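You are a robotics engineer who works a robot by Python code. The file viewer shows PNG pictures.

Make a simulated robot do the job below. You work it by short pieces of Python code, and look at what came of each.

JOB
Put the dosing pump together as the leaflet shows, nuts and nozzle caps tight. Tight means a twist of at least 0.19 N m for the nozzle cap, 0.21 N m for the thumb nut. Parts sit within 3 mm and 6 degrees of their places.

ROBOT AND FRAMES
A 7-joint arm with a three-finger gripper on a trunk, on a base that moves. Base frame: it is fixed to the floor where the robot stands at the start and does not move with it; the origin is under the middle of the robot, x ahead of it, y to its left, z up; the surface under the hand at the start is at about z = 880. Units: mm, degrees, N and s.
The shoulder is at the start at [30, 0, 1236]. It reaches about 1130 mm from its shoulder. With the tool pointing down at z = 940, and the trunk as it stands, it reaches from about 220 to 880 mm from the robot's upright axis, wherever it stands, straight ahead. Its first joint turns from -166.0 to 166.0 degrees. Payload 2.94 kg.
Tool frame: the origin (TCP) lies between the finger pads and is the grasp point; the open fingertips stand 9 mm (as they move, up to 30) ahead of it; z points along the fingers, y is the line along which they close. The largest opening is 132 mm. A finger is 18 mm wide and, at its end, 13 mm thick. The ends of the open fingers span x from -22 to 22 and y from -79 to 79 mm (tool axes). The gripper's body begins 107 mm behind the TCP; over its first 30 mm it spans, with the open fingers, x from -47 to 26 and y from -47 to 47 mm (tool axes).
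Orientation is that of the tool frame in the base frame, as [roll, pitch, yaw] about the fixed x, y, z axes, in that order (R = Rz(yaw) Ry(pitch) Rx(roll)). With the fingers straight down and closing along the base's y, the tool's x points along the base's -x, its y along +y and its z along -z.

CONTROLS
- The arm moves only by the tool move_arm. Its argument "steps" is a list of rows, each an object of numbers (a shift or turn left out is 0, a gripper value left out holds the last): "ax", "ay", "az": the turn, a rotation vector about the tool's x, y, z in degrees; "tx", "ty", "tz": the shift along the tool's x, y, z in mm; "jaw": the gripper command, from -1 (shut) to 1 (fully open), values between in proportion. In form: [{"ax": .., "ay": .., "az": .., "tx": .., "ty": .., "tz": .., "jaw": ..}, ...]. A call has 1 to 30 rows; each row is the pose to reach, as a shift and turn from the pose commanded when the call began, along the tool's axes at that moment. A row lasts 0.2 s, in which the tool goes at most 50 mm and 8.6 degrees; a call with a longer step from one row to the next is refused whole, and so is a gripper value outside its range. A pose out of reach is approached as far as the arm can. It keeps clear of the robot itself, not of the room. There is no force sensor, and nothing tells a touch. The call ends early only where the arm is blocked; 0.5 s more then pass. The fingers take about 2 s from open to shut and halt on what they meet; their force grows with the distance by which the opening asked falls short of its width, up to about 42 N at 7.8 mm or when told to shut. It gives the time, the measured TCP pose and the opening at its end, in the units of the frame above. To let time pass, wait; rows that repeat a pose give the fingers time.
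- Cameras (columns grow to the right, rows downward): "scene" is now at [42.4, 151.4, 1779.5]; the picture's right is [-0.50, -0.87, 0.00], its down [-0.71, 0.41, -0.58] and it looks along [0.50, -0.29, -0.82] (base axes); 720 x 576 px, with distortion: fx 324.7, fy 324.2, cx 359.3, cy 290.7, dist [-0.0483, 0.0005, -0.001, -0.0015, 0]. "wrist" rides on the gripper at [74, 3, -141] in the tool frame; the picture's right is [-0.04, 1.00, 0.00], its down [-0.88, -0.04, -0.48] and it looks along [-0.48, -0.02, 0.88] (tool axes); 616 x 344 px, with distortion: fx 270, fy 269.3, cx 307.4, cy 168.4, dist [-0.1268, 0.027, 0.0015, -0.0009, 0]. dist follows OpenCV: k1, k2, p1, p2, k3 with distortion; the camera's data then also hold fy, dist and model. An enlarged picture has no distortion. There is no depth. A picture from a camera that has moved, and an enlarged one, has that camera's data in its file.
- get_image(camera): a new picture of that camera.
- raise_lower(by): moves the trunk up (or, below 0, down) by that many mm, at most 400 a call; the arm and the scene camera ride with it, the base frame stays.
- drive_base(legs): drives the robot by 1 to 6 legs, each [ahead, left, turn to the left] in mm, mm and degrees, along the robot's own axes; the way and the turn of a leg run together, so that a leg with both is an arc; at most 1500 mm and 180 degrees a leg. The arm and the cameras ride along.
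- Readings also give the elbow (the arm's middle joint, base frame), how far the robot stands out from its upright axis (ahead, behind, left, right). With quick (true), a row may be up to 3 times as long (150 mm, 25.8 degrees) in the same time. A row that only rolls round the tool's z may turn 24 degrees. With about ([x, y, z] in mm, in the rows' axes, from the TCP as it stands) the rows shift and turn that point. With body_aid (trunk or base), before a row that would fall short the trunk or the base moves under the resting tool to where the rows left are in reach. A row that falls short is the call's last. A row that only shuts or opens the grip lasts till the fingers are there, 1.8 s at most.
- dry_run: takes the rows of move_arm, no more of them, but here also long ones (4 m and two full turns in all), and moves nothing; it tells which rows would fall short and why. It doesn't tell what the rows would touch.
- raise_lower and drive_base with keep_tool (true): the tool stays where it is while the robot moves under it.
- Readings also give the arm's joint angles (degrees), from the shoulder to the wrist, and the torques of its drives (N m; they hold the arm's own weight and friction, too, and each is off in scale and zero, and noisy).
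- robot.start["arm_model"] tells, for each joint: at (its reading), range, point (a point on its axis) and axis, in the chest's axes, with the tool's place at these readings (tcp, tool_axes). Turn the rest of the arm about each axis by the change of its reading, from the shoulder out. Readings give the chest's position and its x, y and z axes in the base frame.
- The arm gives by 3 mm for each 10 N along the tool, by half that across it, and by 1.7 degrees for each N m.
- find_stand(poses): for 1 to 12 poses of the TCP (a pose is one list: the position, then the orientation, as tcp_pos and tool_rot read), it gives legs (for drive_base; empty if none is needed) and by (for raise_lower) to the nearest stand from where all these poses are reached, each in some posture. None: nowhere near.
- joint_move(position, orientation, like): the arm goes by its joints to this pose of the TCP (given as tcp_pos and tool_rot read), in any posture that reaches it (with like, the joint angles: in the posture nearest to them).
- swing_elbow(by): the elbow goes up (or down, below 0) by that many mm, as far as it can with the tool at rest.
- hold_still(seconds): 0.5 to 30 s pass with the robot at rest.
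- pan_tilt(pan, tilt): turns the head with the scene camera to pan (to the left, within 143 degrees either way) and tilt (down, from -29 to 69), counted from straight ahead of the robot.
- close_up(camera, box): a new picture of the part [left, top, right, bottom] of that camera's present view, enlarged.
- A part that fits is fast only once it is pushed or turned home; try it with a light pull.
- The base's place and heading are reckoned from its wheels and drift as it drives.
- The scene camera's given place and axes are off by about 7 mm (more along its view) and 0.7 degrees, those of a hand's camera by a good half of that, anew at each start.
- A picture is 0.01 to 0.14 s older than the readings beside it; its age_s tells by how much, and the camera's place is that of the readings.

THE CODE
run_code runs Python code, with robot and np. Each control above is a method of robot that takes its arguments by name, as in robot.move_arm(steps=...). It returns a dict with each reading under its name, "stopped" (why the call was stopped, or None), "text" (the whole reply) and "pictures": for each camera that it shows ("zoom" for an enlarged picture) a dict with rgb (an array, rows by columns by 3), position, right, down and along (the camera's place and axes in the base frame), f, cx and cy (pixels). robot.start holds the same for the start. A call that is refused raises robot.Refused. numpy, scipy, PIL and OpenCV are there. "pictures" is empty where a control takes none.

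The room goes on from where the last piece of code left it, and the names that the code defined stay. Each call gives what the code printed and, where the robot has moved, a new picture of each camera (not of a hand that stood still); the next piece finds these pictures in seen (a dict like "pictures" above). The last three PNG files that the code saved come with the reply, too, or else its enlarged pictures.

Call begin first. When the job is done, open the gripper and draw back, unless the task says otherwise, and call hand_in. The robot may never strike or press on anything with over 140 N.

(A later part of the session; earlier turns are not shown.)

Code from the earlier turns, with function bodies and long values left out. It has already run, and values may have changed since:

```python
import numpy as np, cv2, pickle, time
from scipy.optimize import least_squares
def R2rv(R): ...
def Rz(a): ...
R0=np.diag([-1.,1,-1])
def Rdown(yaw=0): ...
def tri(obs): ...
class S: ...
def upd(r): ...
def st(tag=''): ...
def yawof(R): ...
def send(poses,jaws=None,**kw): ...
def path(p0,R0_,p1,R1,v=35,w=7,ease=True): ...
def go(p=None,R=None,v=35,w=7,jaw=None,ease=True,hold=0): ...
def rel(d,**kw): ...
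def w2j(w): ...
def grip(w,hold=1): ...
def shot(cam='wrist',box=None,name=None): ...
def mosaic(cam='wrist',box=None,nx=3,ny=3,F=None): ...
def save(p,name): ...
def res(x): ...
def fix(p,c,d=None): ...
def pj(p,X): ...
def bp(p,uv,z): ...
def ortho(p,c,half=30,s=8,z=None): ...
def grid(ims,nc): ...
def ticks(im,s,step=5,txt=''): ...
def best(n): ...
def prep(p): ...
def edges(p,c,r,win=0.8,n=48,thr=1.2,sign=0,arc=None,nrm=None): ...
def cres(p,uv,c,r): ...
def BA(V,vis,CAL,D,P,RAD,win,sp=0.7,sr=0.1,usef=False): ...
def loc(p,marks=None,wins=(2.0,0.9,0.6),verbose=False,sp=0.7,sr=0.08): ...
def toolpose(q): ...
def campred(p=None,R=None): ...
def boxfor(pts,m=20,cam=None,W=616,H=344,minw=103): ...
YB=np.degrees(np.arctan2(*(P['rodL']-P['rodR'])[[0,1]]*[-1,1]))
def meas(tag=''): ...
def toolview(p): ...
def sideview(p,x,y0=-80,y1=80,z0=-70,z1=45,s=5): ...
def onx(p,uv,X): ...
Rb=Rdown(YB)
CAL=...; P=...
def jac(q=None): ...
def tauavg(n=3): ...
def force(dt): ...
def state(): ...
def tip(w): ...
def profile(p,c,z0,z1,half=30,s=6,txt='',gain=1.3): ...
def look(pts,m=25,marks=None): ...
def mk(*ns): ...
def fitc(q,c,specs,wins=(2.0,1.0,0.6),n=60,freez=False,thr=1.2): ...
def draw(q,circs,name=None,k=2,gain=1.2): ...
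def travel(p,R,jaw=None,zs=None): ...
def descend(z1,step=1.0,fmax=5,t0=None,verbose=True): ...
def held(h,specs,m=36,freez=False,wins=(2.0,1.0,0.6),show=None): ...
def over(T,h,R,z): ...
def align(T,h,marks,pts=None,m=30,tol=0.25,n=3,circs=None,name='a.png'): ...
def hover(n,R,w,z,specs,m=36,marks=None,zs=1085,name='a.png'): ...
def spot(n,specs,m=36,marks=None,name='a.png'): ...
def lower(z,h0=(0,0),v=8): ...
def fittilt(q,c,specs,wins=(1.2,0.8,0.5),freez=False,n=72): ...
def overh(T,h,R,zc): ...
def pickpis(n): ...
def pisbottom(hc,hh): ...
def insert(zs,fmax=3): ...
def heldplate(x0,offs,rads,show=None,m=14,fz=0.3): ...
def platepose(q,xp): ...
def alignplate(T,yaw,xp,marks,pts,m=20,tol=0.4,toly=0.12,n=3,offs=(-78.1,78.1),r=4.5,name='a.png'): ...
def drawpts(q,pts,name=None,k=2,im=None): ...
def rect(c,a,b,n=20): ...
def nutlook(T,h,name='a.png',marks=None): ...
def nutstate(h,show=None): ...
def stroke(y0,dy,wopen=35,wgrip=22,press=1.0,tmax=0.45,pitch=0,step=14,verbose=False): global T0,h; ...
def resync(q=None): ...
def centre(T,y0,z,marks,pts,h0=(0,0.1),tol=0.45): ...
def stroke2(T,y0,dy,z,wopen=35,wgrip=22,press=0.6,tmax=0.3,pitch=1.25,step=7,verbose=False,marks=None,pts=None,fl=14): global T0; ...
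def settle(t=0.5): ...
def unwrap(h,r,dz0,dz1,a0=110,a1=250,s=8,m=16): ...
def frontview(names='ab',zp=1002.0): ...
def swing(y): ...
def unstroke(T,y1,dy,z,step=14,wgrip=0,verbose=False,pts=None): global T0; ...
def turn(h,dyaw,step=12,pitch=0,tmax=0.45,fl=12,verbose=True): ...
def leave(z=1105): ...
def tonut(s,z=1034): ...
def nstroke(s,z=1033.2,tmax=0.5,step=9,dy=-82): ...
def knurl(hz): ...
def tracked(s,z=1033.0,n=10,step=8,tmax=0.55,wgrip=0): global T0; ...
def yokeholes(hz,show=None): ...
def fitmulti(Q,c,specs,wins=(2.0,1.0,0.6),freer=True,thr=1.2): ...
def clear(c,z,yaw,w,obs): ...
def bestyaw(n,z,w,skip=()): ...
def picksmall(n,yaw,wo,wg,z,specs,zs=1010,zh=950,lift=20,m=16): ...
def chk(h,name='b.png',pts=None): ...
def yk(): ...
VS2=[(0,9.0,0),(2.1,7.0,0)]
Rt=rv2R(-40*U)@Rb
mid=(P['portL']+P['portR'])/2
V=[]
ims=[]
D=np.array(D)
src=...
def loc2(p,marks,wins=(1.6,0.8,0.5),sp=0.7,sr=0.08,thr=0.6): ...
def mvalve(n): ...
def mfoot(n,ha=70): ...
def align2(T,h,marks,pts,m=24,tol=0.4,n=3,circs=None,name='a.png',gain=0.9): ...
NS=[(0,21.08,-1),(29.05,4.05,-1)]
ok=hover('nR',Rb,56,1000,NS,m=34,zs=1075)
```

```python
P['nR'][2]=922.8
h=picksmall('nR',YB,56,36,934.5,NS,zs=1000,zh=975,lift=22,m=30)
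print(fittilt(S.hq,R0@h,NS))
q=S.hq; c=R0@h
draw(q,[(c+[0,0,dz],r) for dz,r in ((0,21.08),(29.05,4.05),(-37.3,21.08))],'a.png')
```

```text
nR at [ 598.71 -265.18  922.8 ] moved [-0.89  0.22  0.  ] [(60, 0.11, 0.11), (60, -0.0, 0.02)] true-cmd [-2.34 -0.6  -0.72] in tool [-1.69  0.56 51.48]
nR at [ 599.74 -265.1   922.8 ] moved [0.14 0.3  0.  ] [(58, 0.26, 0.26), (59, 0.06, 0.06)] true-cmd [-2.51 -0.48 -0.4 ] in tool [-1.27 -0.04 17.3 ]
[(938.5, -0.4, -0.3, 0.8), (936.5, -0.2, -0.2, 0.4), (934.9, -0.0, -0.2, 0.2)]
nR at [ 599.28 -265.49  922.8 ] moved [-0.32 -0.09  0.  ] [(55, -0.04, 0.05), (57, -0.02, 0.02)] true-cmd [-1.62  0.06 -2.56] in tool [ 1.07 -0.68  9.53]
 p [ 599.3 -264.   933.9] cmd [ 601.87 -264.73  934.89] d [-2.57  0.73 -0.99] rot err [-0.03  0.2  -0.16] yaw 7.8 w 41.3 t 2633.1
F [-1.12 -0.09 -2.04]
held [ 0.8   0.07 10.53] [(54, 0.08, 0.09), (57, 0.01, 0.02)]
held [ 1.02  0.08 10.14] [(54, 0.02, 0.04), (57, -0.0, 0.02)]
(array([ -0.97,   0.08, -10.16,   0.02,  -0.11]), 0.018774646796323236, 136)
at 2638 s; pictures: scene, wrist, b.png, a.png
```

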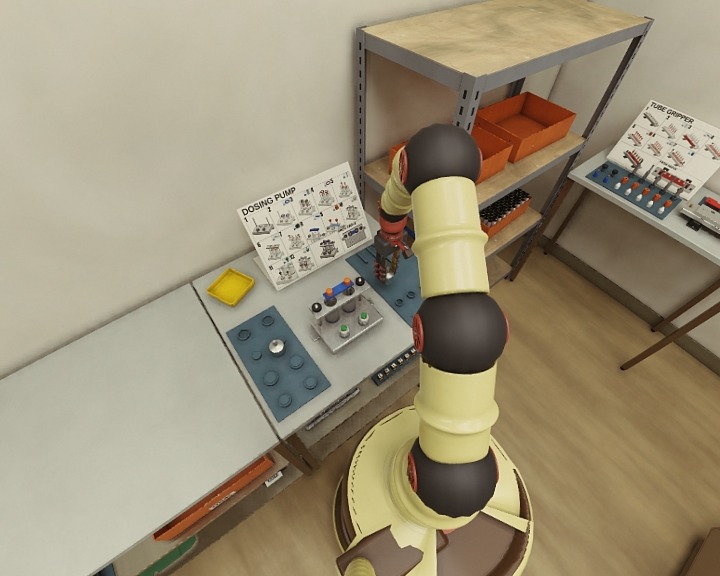

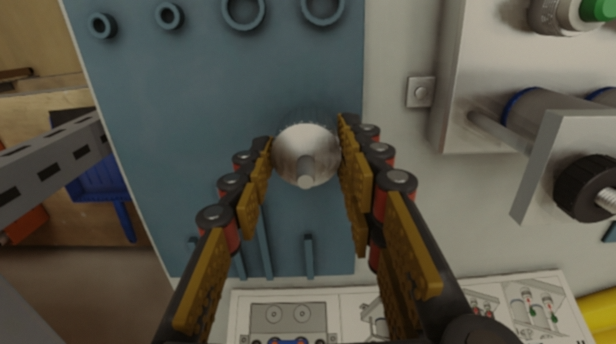

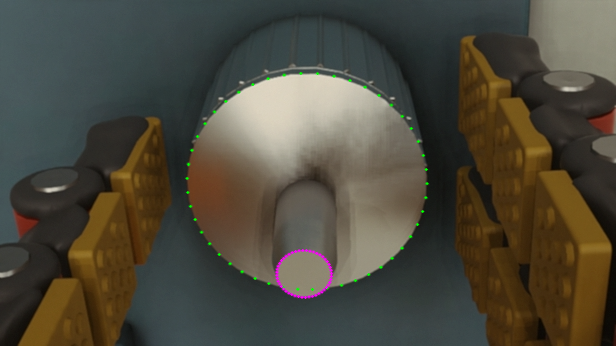

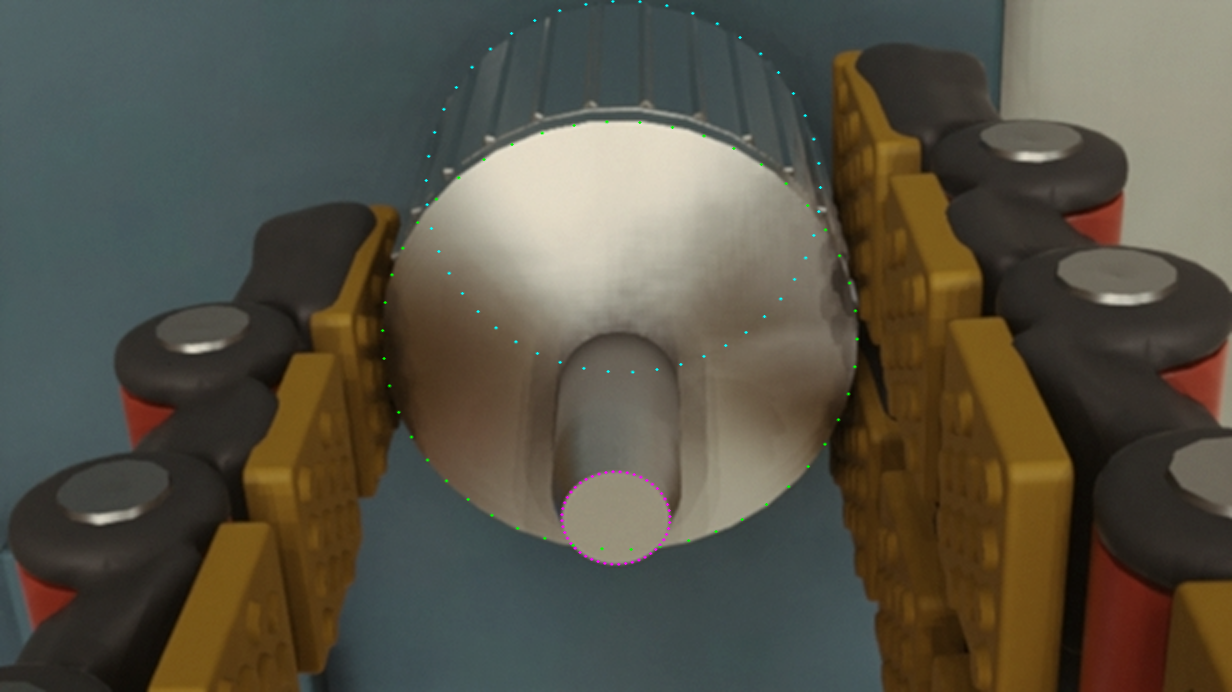

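```python
h=np.array([0.98,0.08,10.15]); hb=h+[0,0,37.2]
rel([0,0,30],v=15)
travel([480,-235,1075],Rb,zs=1075)
T=P['portR']
travel(overh(T,hb,Rb,985),Rb,zs=1075)
MK=mvalve('vL')+mfoot('portL')+mfoot('portR',60)
q=align2(T,hb,MK,[P['vL'],P['portR']-[0,0,20],P['portL']-[0,0,20]],24,tol=0.5,circs=[(0,21.08),(37.2,21.08)],name='b.png')
rel([0,0,-28],v=8,hold=1)
MK=mvalve('vL')+mfoot('portL')+mfoot('portR',35)
q=align2(T,hb,MK,[P['vL'],P['portR']-[0,0,20],P['portL']-[0,0,20]],24,tol=0.4,circs=[(0,21.08),(37.2,21.08)],name='a.png')
st()
```

```text
part at [ 496.9  -113.66  983.62] err [-0.6   0.36] true-cmd [ 0.76 -0.42 -1.38] tilt [ 0.06  0.19 -0.15] [(39, 0.03), (33, 0.02), (37, 0.1), (40, 0.05)]
part at [ 496.22 -112.7   983.57] err [ 0.09 -0.6 ] true-cmd [ 0.54  0.22 -1.43] tilt [ 0.05  0.11 -0.19] [(40, 0.04), (33, 0.03), (37, 0.12), (40, 0.04)]
part at [ 495.87 -113.55  983.27] err [0.43 0.25] true-cmd [ 0.19 -0.14 -1.73] tilt [ 0.11  0.2  -0.12] [(40, 0.04), (34, 0.05), (37, 0.12), (38, 0.06)]
part at [ 494.64 -113.91  954.51] err [1.66 0.62] true-cmd [-1.01 -0.52 -2.5 ] tilt [ 0.13  0.23 -0.12] [(40, 0.04), (28, 0.02), (34, 0.07), (40, 0.04)]
part at [ 495.96 -113.37  955.25] err [0.34 0.07] true-cmd [-1.22 -0.41 -1.76] tilt [-0.02  0.19 -0.19] [(40, 0.04), (29, 0.03), (33, 0.16), (40, 0.03)]
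 p [ 496.9 -114.1 1003.7] cmd [ 498.32 -112.89 1004.35] d [-1.42 -1.21 -0.65] rot err [-0.03  0.2  -0.26] yaw 7.7 w 41.3 t 2651.3
at 2651 s; pictures: scene, wrist, b.png, a.png
```

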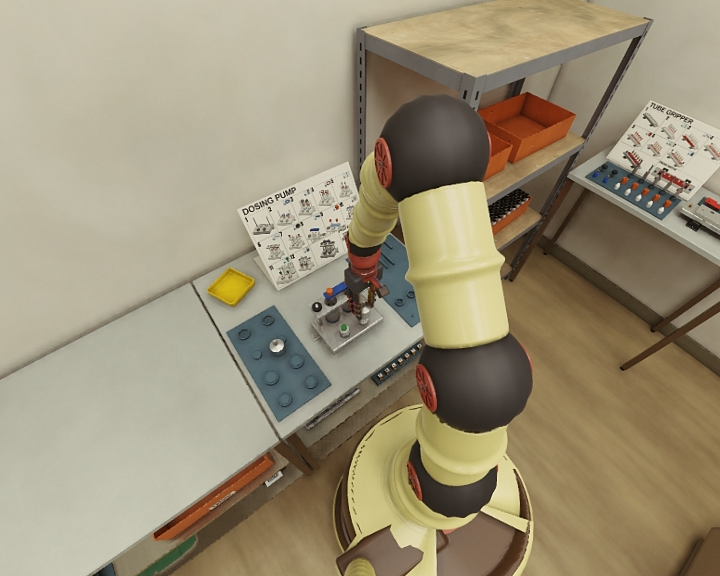

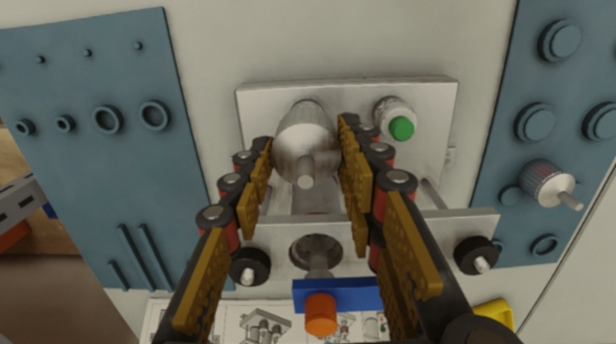

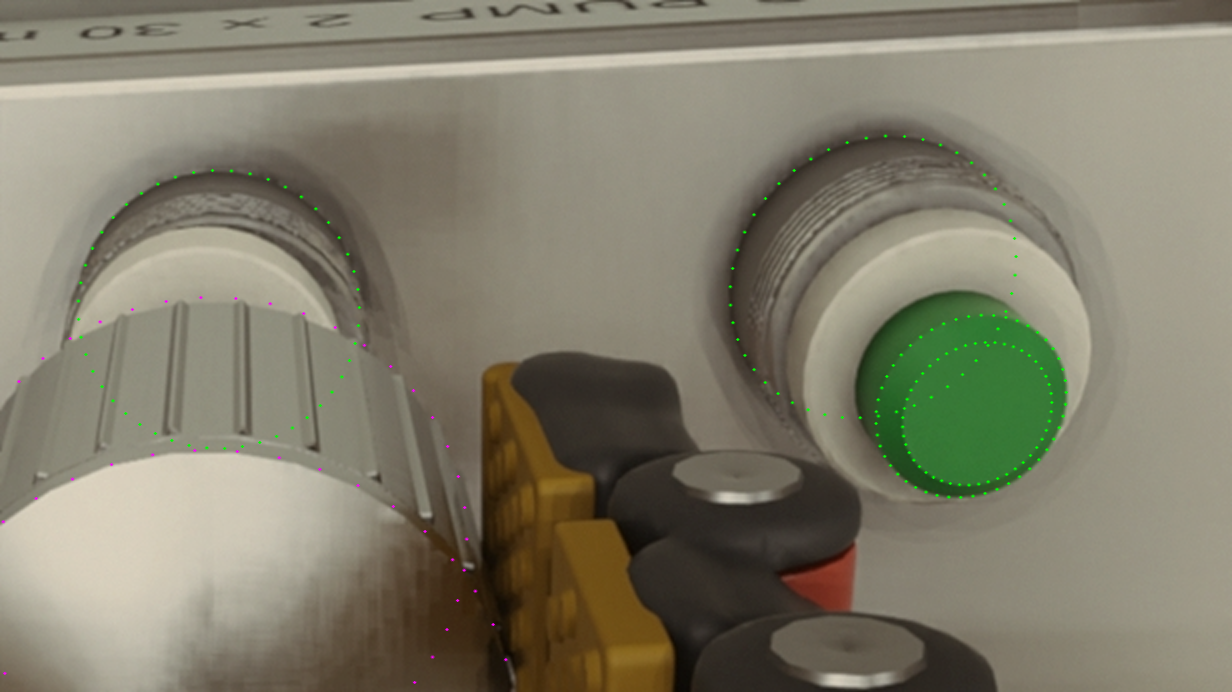

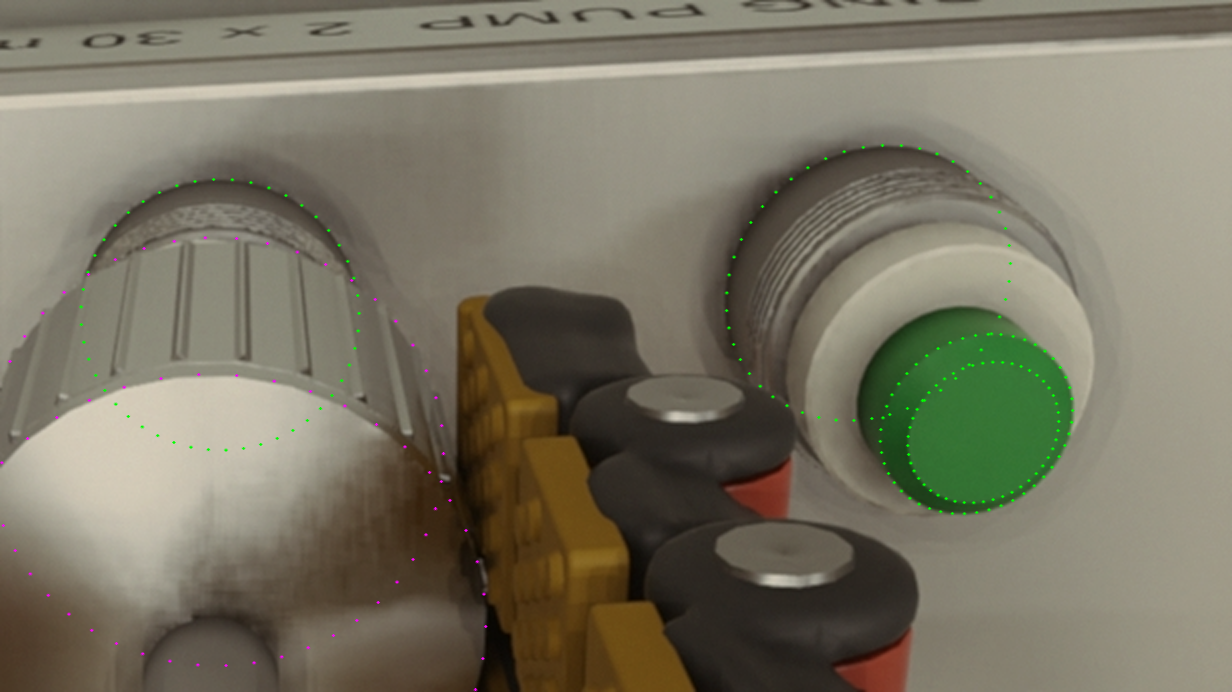

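```python
f=insert([(S.cp[2]-13,2.0)],fmax=3); t0=S.t0.copy()
MK=mvalve('vL')+mfoot('portL')
q=align2(T,hb,MK,[P['vL'],P['portR']-[0,0,20],P['portL']-[0,0,20]],24,tol=0.6,n=2,circs=[(0,21.08),(37.2,21.08)],name=None)
f=descend(968,1.0,4,t0=t0); st()
q=align2(T,hb,MK,[P['vL'],P['portR']-[0,0,20],P['portL']-[0,0,20]],24,n=1,circs=[(0,21.08),(37.2,21.08)],name='a.png')
```

```text
[(1002.3, -0.2, -0.2, 0.4), (1000.3, -0.1, -0.4, -0.0), (998.3, 0.2, -0.2, -0.9), (996.3, -0.3, -0.7, 0.2), (994.3, -0.0, -0.3, -0.6), (992.3, 0.1, 0.0, -0.2), (991.3, 0.3, -0.5, -1.2)]
part at [ 496.79 -113.23  942.46] err [-0.49 -0.06] true-cmd [-0.34 -0.33 -1.54] tilt [ 0.05  0.24 -0.16] [(40, 0.04), (27, 0.03), (33, 0.12)]
[(990.3, 0.2, -0.4, -0.7), (989.3, -0.4, -1.1, 0.1), (988.3, 0.1, -0.5, -1.0), (987.3, 0.2, -0.1, -0.7), (986.3, 0.3, -0.5, -0.8), (985.3, 0.1, -0.3, -0.4), (984.3, 0.3, -0.1, -0.2), (983.3, 0.4, 0.1, -0.9), (982.3, 0.1, -0.6, -0.8), (981.3, 0.2, -0.2, -0.9), (980.3, 0.1, -1.0, -1.1), (979.3, 0.9, -0.9, -1.8), (978.3, 0.6, -4.2, -1.2), (977.3, 2.7, -1.0, -1.6), (976.3, 1.0, -2.7, -0.6), (975.3, 1.4, -2.7, 2.3), (974.3, -1.1, -1.9, 5.1)]
 p [ 497.1 -113.5  975. ] cmd [ 498.32 -112.89  974.35] d [-1.22 -0.61  0.65] rot err [-0.03  0.2  -0.26] yaw 7.7 w 41.3 t 2676.6
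part at [ 496.25 -113.5   926.3 ] err [0.05 0.2 ] true-cmd [-0.98 -0.58 -0.7 ] tilt [ 0.04  0.13 -0.14] [(40, 0.03), (27, 0.02), (26, 0.07)]
at 2677 s; pictures: scene, wrist, a.png
```

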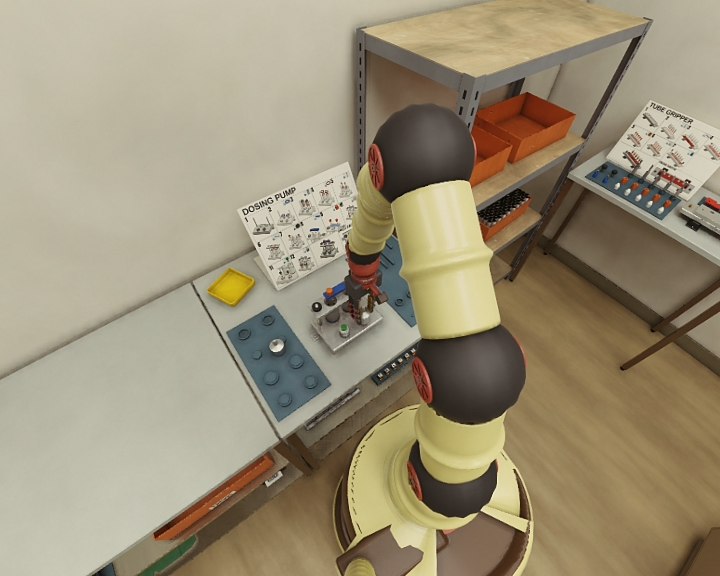

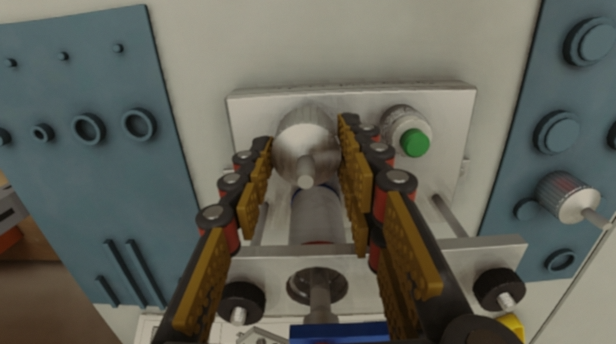

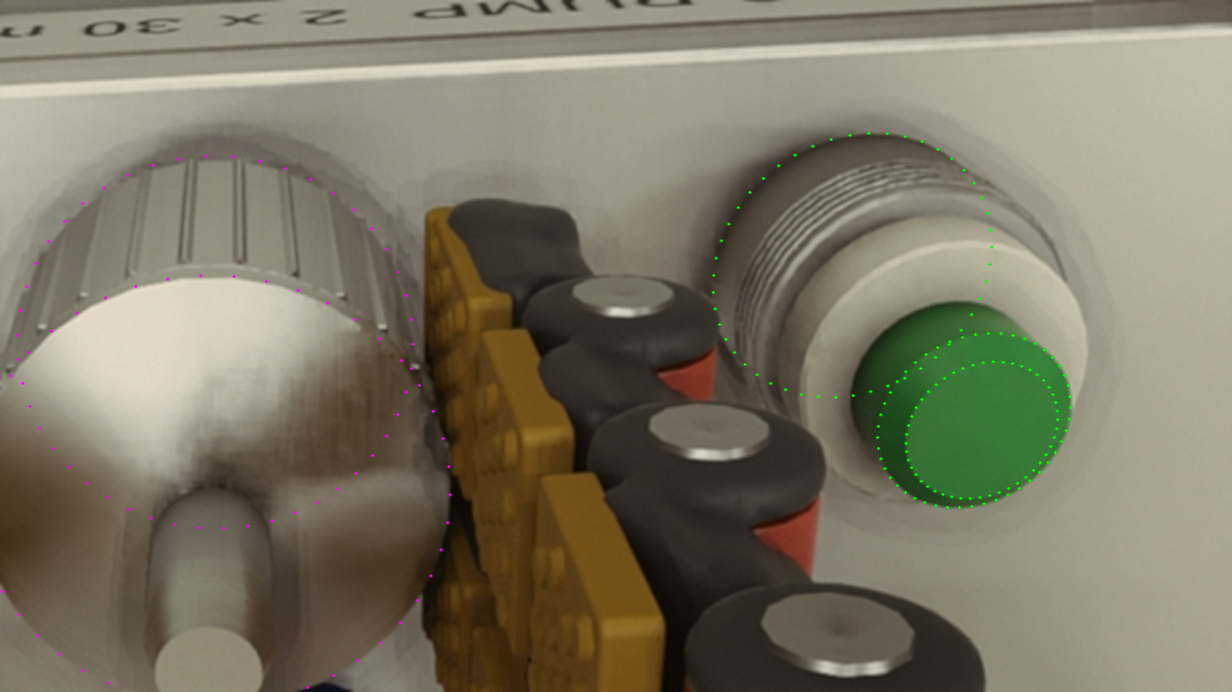

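```python
T0=t0.copy(); print(T0[6])
tq,f=turn(h,-24,step=6,pitch=2,tmax=0.3,fl=12); st()
v=shot('scene',[310,265,400,337],'b.png')
hh,_=held(h,NS,m=30,freez=True,show='a.png')
```

```text
-0.009999999999999998
(2.0, -0.2, -0.04, (-1.3, -2.3, 4.6), 41.3)
(-4.0, -0.2, 0.01, (-1.5, -2.8, 5.1), 41.3)
(-10.0, -0.3, 0.02, (-1.1, -2.4, 2.3), 41.3)
(-16.0, 0.0, 0.03, (-2.8, -4.4, 3.2), 41.3)
 p [ 496.8 -114.   974.8] cmd [ 498.26 -113.29  974.22] d [-1.46 -0.71  0.58] rot err [-0.03 -0.1   0.04] yaw -16.0 w 41.3 t 2681.4
held [ 0.54  0.08 10.47] [(44, 0.0, 0.04), (60, -0.02, 0.02)]
at 2681 s; pictures: scene, wrist, b.png, a.png
```

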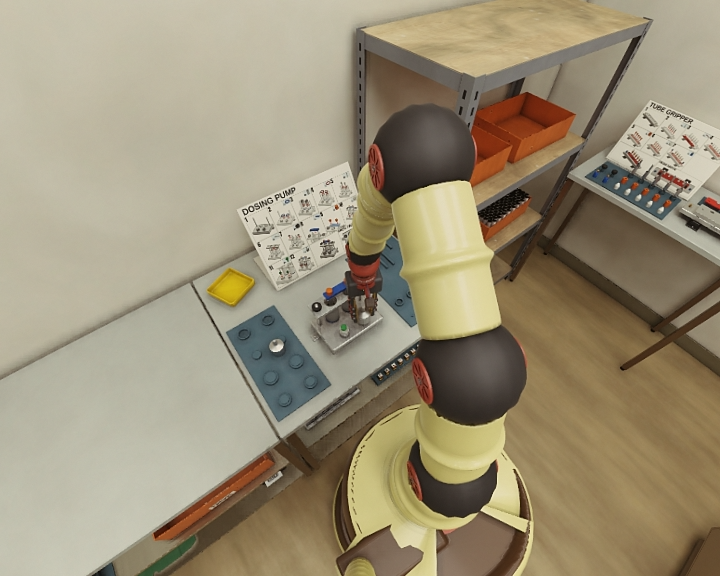

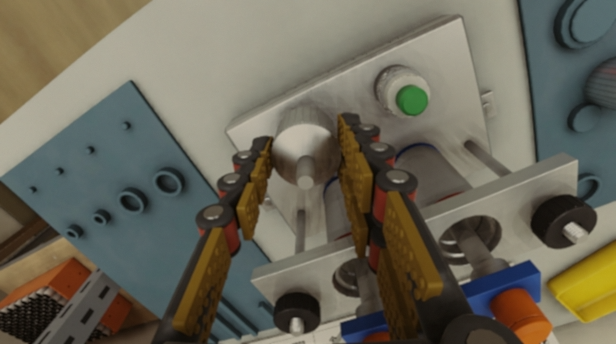

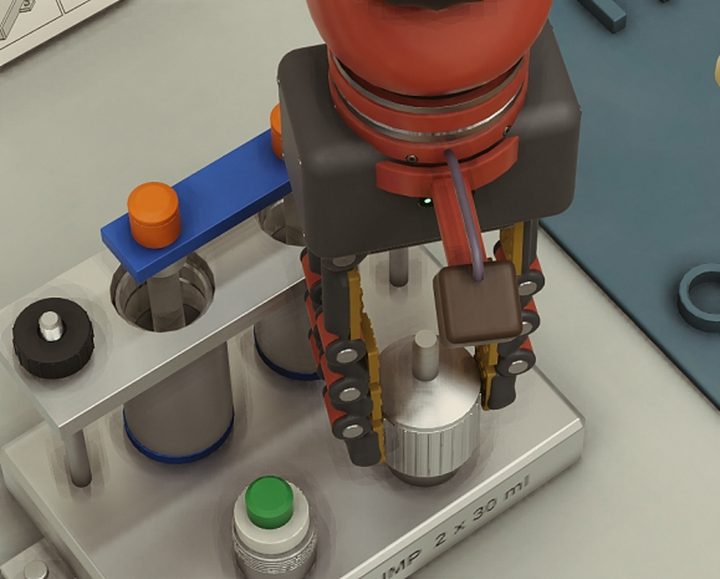

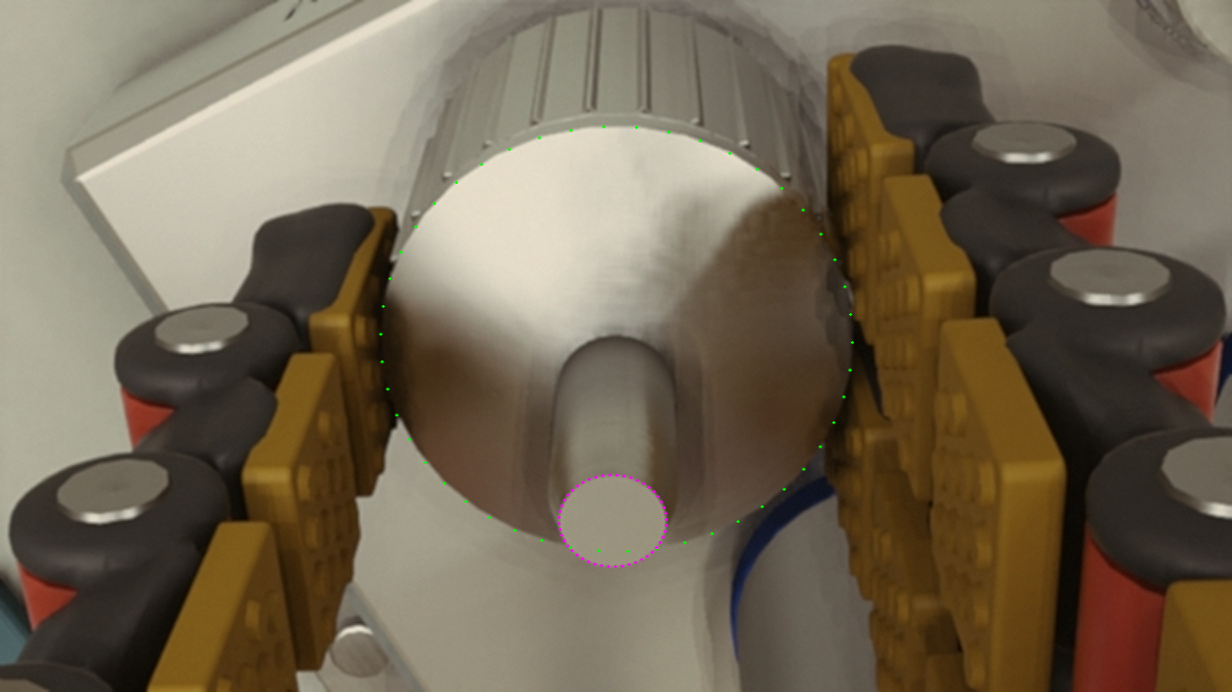

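```python
src='''
def capfit(h0):
    cam=campred(np.zeros(3),R0); v=shot('wrist',boxfor([R0@h0],32,cam)); q=dict(v); q.update({k:cam[k] for k in('position','right','down','along')})
    c,info=fitc(q,R0@h0,NS[1:],wins=(3.0,1.2,0.6))
    c,info=fitc(q,c,NS,wins=(1.5,0.8,0.5),freez=True); S.hq=q
    ok=info is not None and len(info)==2 and info[0][0]>25 and info[1][0]>25 and info[0][2]<0.15 and info[1][2]<0.15
    return R0@c,ok,info
HC=np.array([0.0,0.1,10.5])
def nstroke(y0,dy,wopen=52,wgrip=34,press=0.9,tmax=0.3,step=9,verbose=False,fl=14,pitch=2.0,up=0.6):
    global T0
    if S.jaw<w2j(wopen)-0.01:
        if up: rel([0,0,up])
        grip(wopen); settle(0.5)
    a=y0-yawof(S.cR)
    if abs(a)>2:
        m=int(np.ceil(abs(a)/8)); Rs=S.cR.copy(); p=S.cp.copy(); send([(p,Rz(a*j/m)@Rs) for j in range(1,m+1)])
    for i in range(3):
        settle(); hc,ok,info=capfit(HC); d=hc-HC
        assert ok and np.linalg.norm(d)<4.5,(hc,info)
        if np.linalg.norm(d[:2])<0.5 and abs(d[2])<1.0 or i==2: break
        rel(S.cR@d*0.85)
    zc=S.p[2]-hc[2]; S.hc=hc
    T0=tauavg(1); grip(wgrip); settle(0.6); w=S.w
    if press: rel([0,0,-press])
    tq,f=turn([0,0.1,0],dy,step=step,tmax=tmax,pitch=pitch,verbose=verbose,fl=fl)
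    print('rim z %.1f'%zc,'off',d,'w',w,S.w,'end yaw %.0f'%yawof(S.cR),'tq',S.tqs,'F',f); return tq,f
'''
open('lib13.py','w').write(src); exec(src)
for k in range(3):
    tq,f=nstroke(YB+46,-72)
    if abs(tq)>0.3 or np.linalg.norm(f)>14: break
```

```text
rim z 965.1 off [-0.55  0.35 -0.53] w 40.5 40.5 end yaw -18 tq [-0.01, 0.02, 0.01, -0.02, 0.0, 0.06, 0.03, -0.03] F [-3.58 -4.42  7.41]
rim z 963.7 off [ 0.28  0.04 -0.61] w 40.8 40.8 end yaw -18 tq [0.02, -0.06, 0.01, 0.03, -0.01, -0.01, -0.02, 0.0] F [ 0.7  -3.08  0.88]
rim z 963.5 off [ 0.41  0.1  -0.19] w 40.8 40.8 end yaw -18 tq [-0.04, 0.02, -0.01, -0.01, -0.02, 0.06, 0.03, 0.1] F [ 0.6  -2.91  1.13]
at 2736 s; pictures: scene, wrist, 4291_zoom.png, 4294_zoom.png, 4297_zoom.png
```

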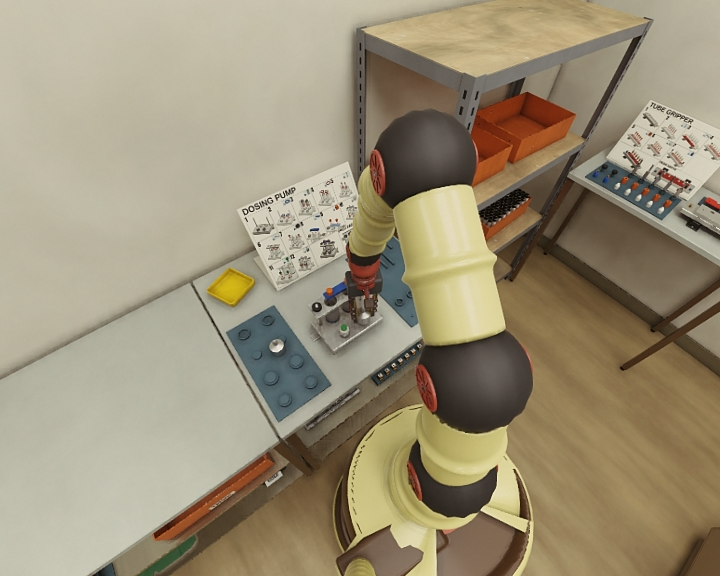

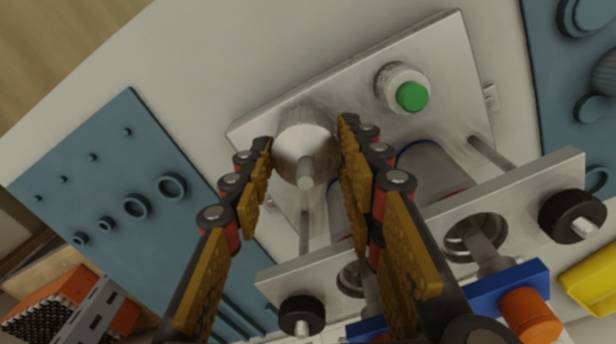

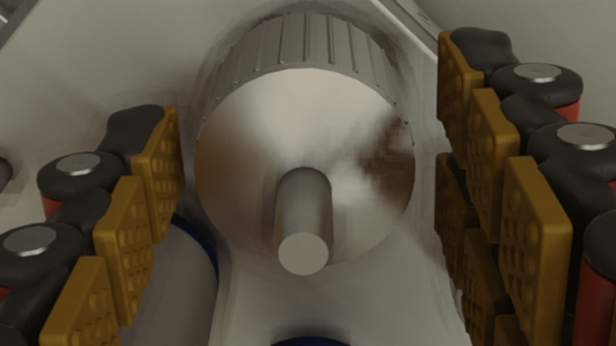

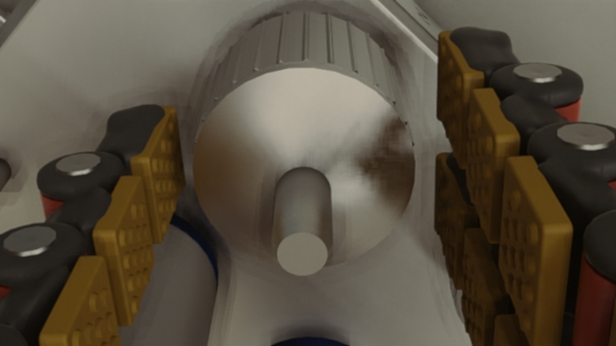

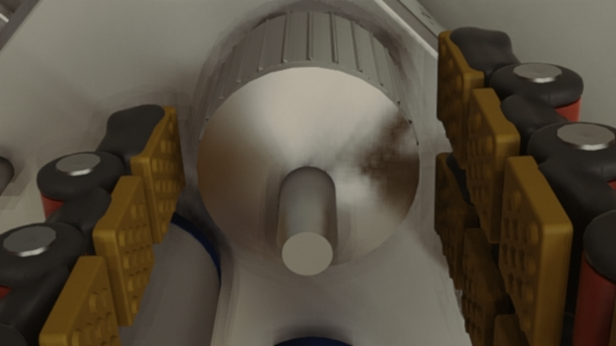

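```python
for k in range(6):
    tq,f=nstroke(YB+46,-72)
    if abs(tq)>0.3 or np.linalg.norm(f)>14: break
v=shot('scene',[310,265,400,337],'b.png')
```

```text
rim z 962.8 off [-0.09 -0.64 -0.27] w 40.9 40.4 end yaw -18 tq [-0.04, 0.04, 0.08, 0.04, 0.03, 0.01, 0.01, 0.05] F [ 2.27 -2.68  1.75]
rim z 963.0 off [ 0.54 -0.38 -0.29] w 41.3 40.6 end yaw -18 tq [0.01, 0.07, -0.01, 0.02, -0.01, -0.04, -0.01, 0.03] F [ 0.06 -2.57  0.52]
rim z 962.9 off [-0.04 -0.05 -0.06] w 41.0 41.0 end yaw -18 tq [0.01, 0.0, -0.02, 0.04, -0.0, 0.0, -0.06, -0.03] F [-0.78 -1.62  4.47]
rim z 961.8 off [ 0.05 -0.75 -0.85] w 40.8 40.8 end yaw -18 tq [-0.01, 0.05, -0.03, 0.0, -0.01, 0.06, -0.01, 0.0] F [ 1.52 -2.81 -1.96]
rim z 960.9 off [-0.17 -0.29 -0.22] w 40.9 40.9 end yaw -18 tq [-0.01, 0.03, 0.08, 0.01, 0.04, 0.03, -0.01, 0.06] F [ 0.67 -2.28  1.98]
rim z 961.7 off [-0.02  0.29  0.32] w 40.6 40.6 end yaw -18 tq [0.08, 0.07, -0.03, -0.03, 0.01, 0.05, 0.05, -0.03] F [ 2.2  -2.47 -1.23]
at 2848 s; pictures: scene, wrist, b.png
```

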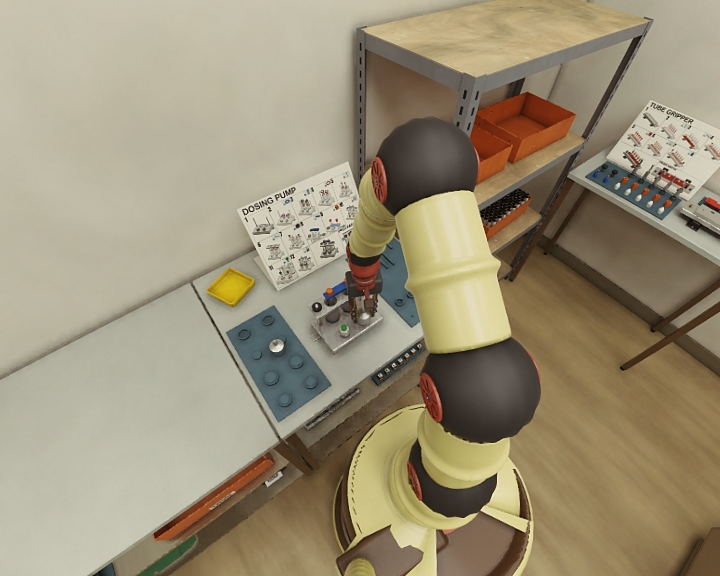

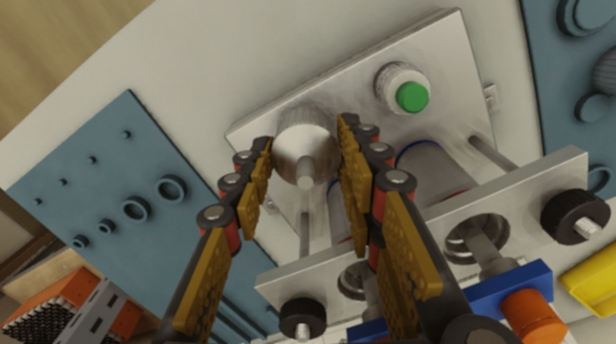

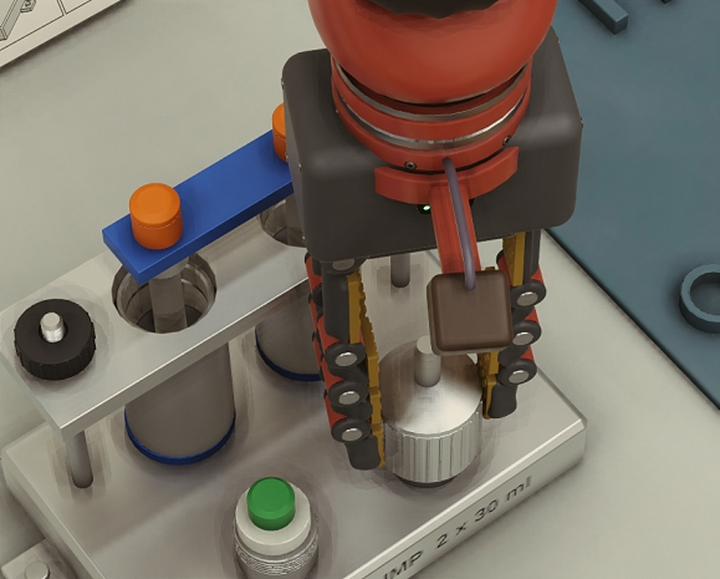

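```python
for k in range(7):
    tq,f=nstroke(YB+46,-72)
    if abs(tq)>0.3 or np.linalg.norm(f)>14: break
v=shot('scene',[310,265,400,337],'b.png')
```

```text
rim z 960.6 off [0.14 0.17 0.27] w 40.7 40.7 end yaw -18 tq [0.04, 0.04, 0.05, 0.04, 0.0, 0.08, 0.05, 0.08] F [-5.42 -2.78  5.86]
rim z 961.0 off [-0.24 -0.42 -0.12] w 40.8 40.8 end yaw -18 tq [0.04, 0.06, 0.08, 0.04, 0.06, 0.0, 0.01, -0.03] F [-2.42 -1.88  4.24]
rim z 960.1 off [0.5  0.31 0.04] w 40.8 40.4 end yaw -18 tq [0.06, 0.01, -0.0, 0.02, 0.05, 0.03, 0.04, -0.04] F [-3.55 -1.42  7.16]
rim z 958.9 off [-0.33  0.22 -0.12] w 40.8 40.8 end yaw -18 tq [0.02, -0.01, 0.02, -0.01, 0.01, 0.04, 0.01, 0.02] F [-0.99 -2.39  3.56]
rim z 960.0 off [ 0.06 -0.3  -0.17] w 40.5 40.5 end yaw -18 tq [-0.0, 0.01, 0.01, 0.02, 0.03, -0.01, 0.02, 0.02] F [-1.11 -3.9   2.22]
Traceback (most recent call last):
  File "code136", line 2, in <module>
    tq,f=nstroke(YB+46,-72)
         ~~~~~~~^^^^^^^^^^^
AssertionError: (array([ 0.04,  0.61, 10.39]), [(25, 0.01, 0.03), (60, -0.01, 0.01)])
at 2945 s; pictures: scene, wrist, 4637_zoom.png, 4663_zoom.png, 4666_zoom.png
```

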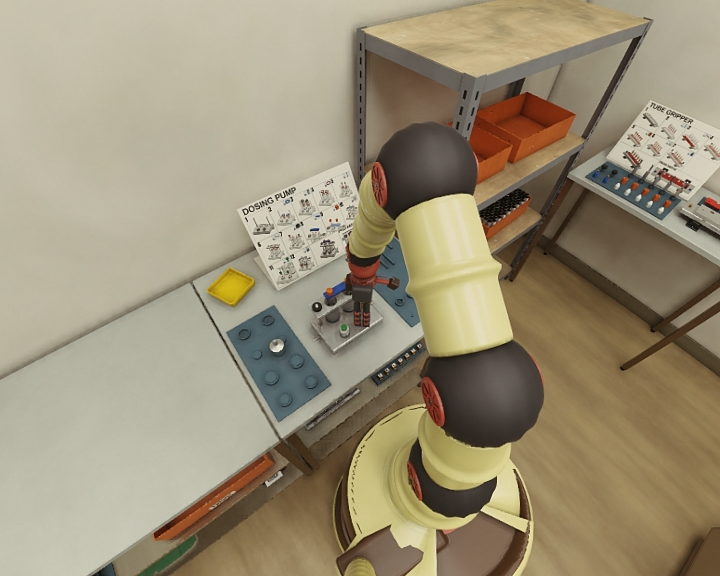

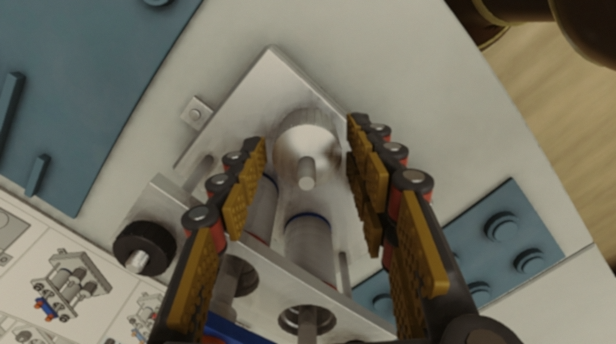

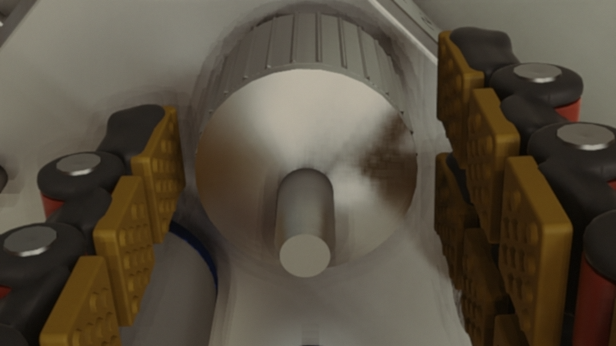

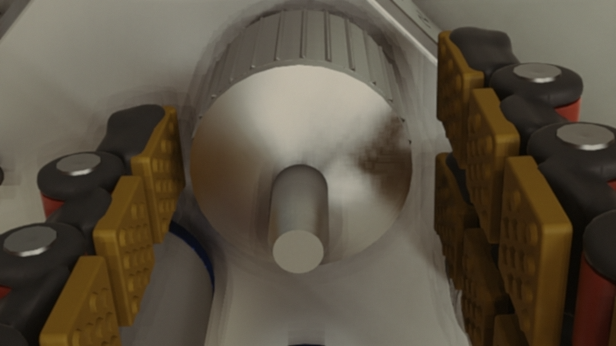

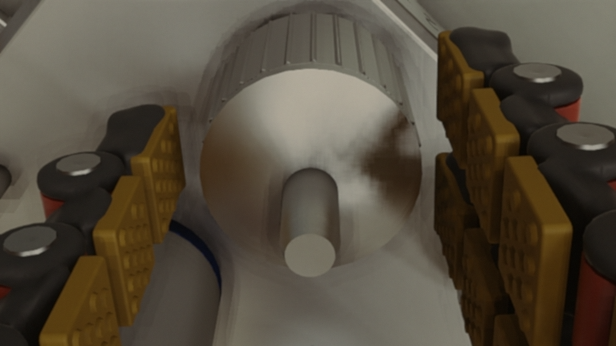

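```python
src=src.replace("info[0][0]>25","info[0][0]>14"); open('lib13.py','w').write(src); exec(src)
for k in range(7):
    tq,f=nstroke(YB+46,-72)
    if abs(tq)>0.3 or np.linalg.norm(f)>14: break
v=shot('scene',[310,265,400,337],'b.png')
```

```text
rim z 959.3 off [ 0.04  0.49 -0.12] w 41.2 40.9 end yaw 9 tq [0.02, -0.01, 0.11, 0.17, 0.33] F [-4.78 -3.61 -0.47]
at 2955 s; pictures: scene, wrist, b.png
```

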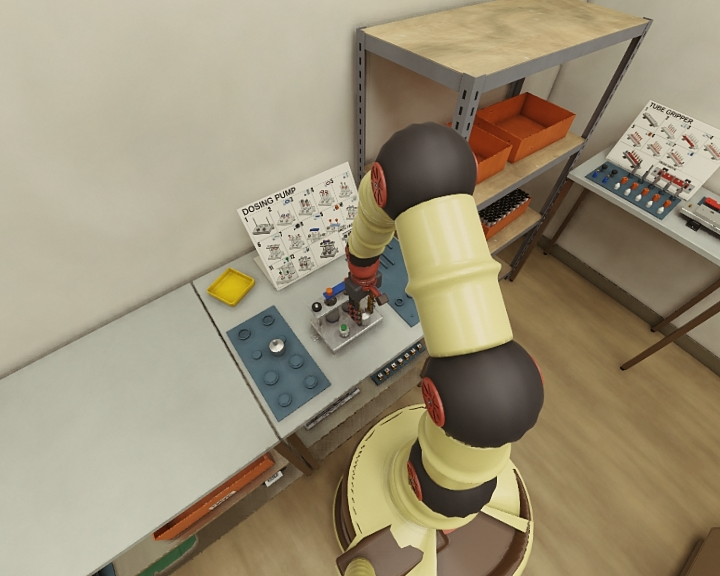

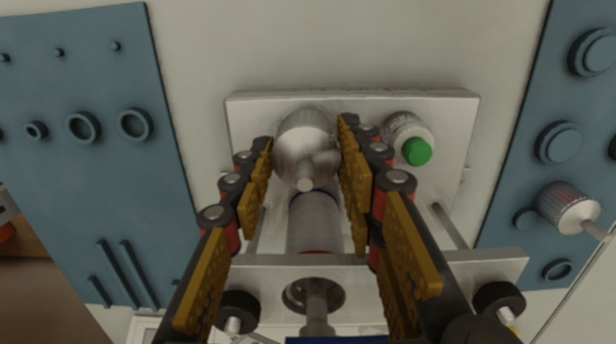

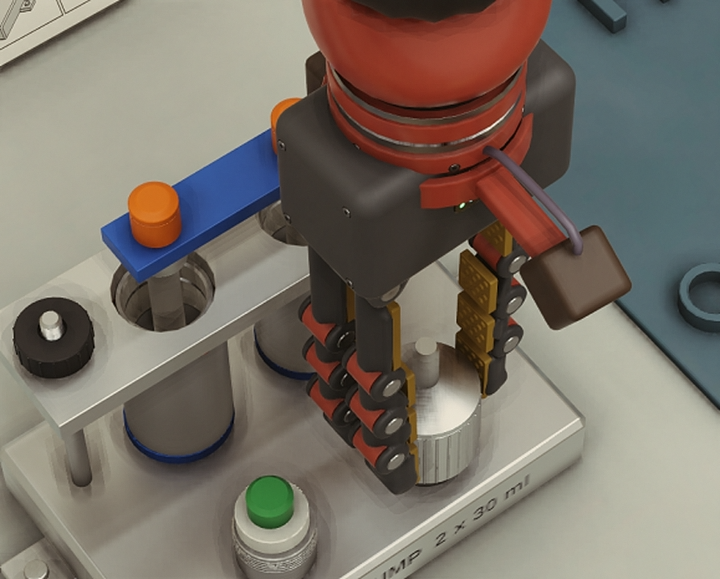

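```python
print('held',tauavg(6)[6],'twist of hand',yawof(S.R)-yawof(S.cR))
tq,f=turn([0,0.1,0],-18,step=3,tmax=0.44,pitch=2,fl=14)
print('held',tauavg(6)[6],'twist of hand',yawof(S.R)-yawof(S.cR))
print(capfit(HC)); draw(S.hq,[],'a.png')
```

```text
held 0.2833333333333334 twist of hand 0.1421418326035404
(6.0, 0.2, 0.36, (-2.8, -4.4, -1.3), 40.9)
(3.0, 0.4, 0.35, (-4.6, -3.9, -0.7), 40.9)
(-0.0, 0.5, 0.4, (-5.5, -3.7, 2.3), 40.9)
(-3.0, 1.0, 0.67, (-5.8, -4.6, 0.4), 40.2)
held 0.5950000000000001 twist of hand 1.0423163668135746
(array([-1.4 , -0.22, 10.46]), True, [(38, 0.02, 0.06), (60, 0.0, 0.02)])
at 2965 s; pictures: scene, wrist, a.png
```

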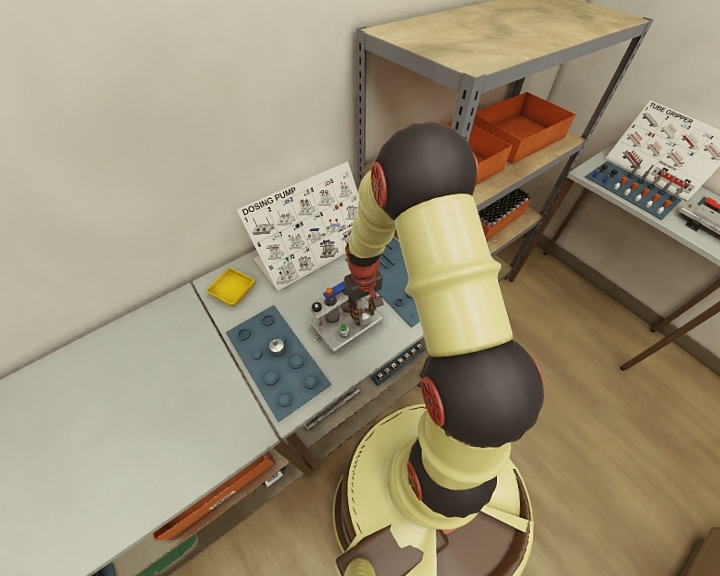

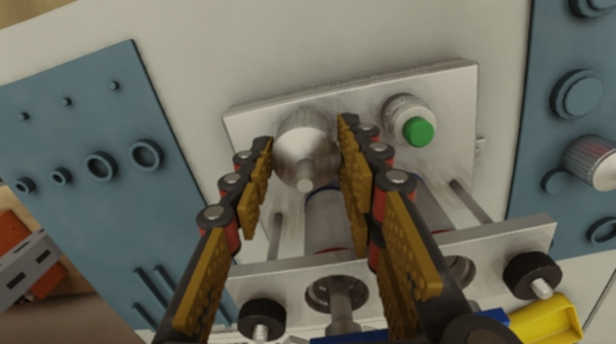

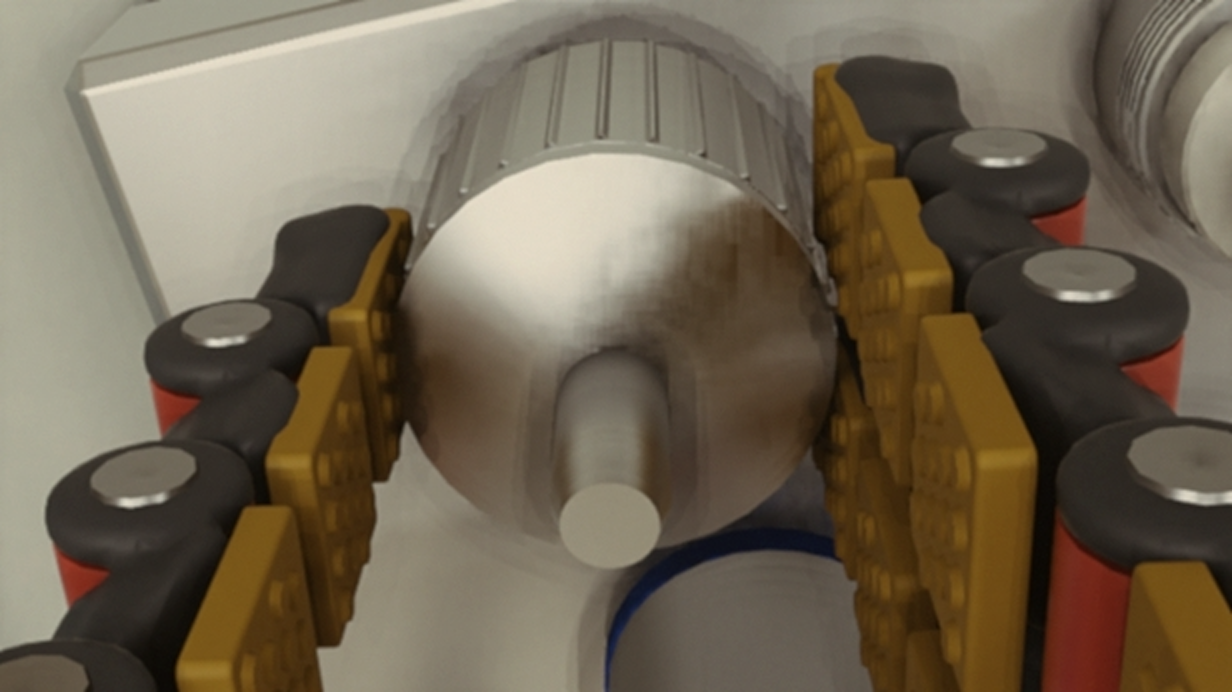

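```python
grip(54); settle(0.8); print('free tq',tauavg(3)[6])
go(S.cp,Rb); rel([0,0,15],v=6); rel([0,0,45],v=15); settle()
MK=mvalve('vL')+mfoot('portL')
q=loc2(shot('wrist',boxfor([P['vL'],P['portL']-[0,0,20],P['portR']+[0,0,28],P['portR']+[0,0,55]],26)),MK); print(q['fit'],toolpose(q)[0]-S.cp)
c,info=fitc(q,np.r_[P['portR'][:2],959],NS,freez=True); print(c,info,c[:2]-P['portR'][:2]); P['capR']=c
draw(q,[(c,21.08),(c+[0,0,29.05],4.05),(c-[0,0,37.2],21.08)],'b.png')
travel([470,-40,1080],Rb,zs=1080)
travel([480,110,1080],Rb,zs=1080)
P['nL'][2]=922.8
ok=hover('nL',Rb,56,1000,NS,m=50,zs=1080); print(ok)
```

```text
free tq 0.0033333333333333335
[(36, 0.04), (28, 0.06), (38, 0.07)] [1.34 1.65 5.52]
[ 496.58 -113.29  957.8 ] [(34, -0.0, 0.02), (60, -0.0, 0.01)] [0.27 0.01]
nL at [543.82 156.32 922.8 ] moved [0.12 0.02 0.  ] [(60, 0.06, 0.06), (60, -0.04, 0.04)] true-cmd [2.8  1.12 4.26] in tool [ 2.57 -1.02 81.47]
True
at 2984 s; pictures: scene, wrist, b.png, a.png
```

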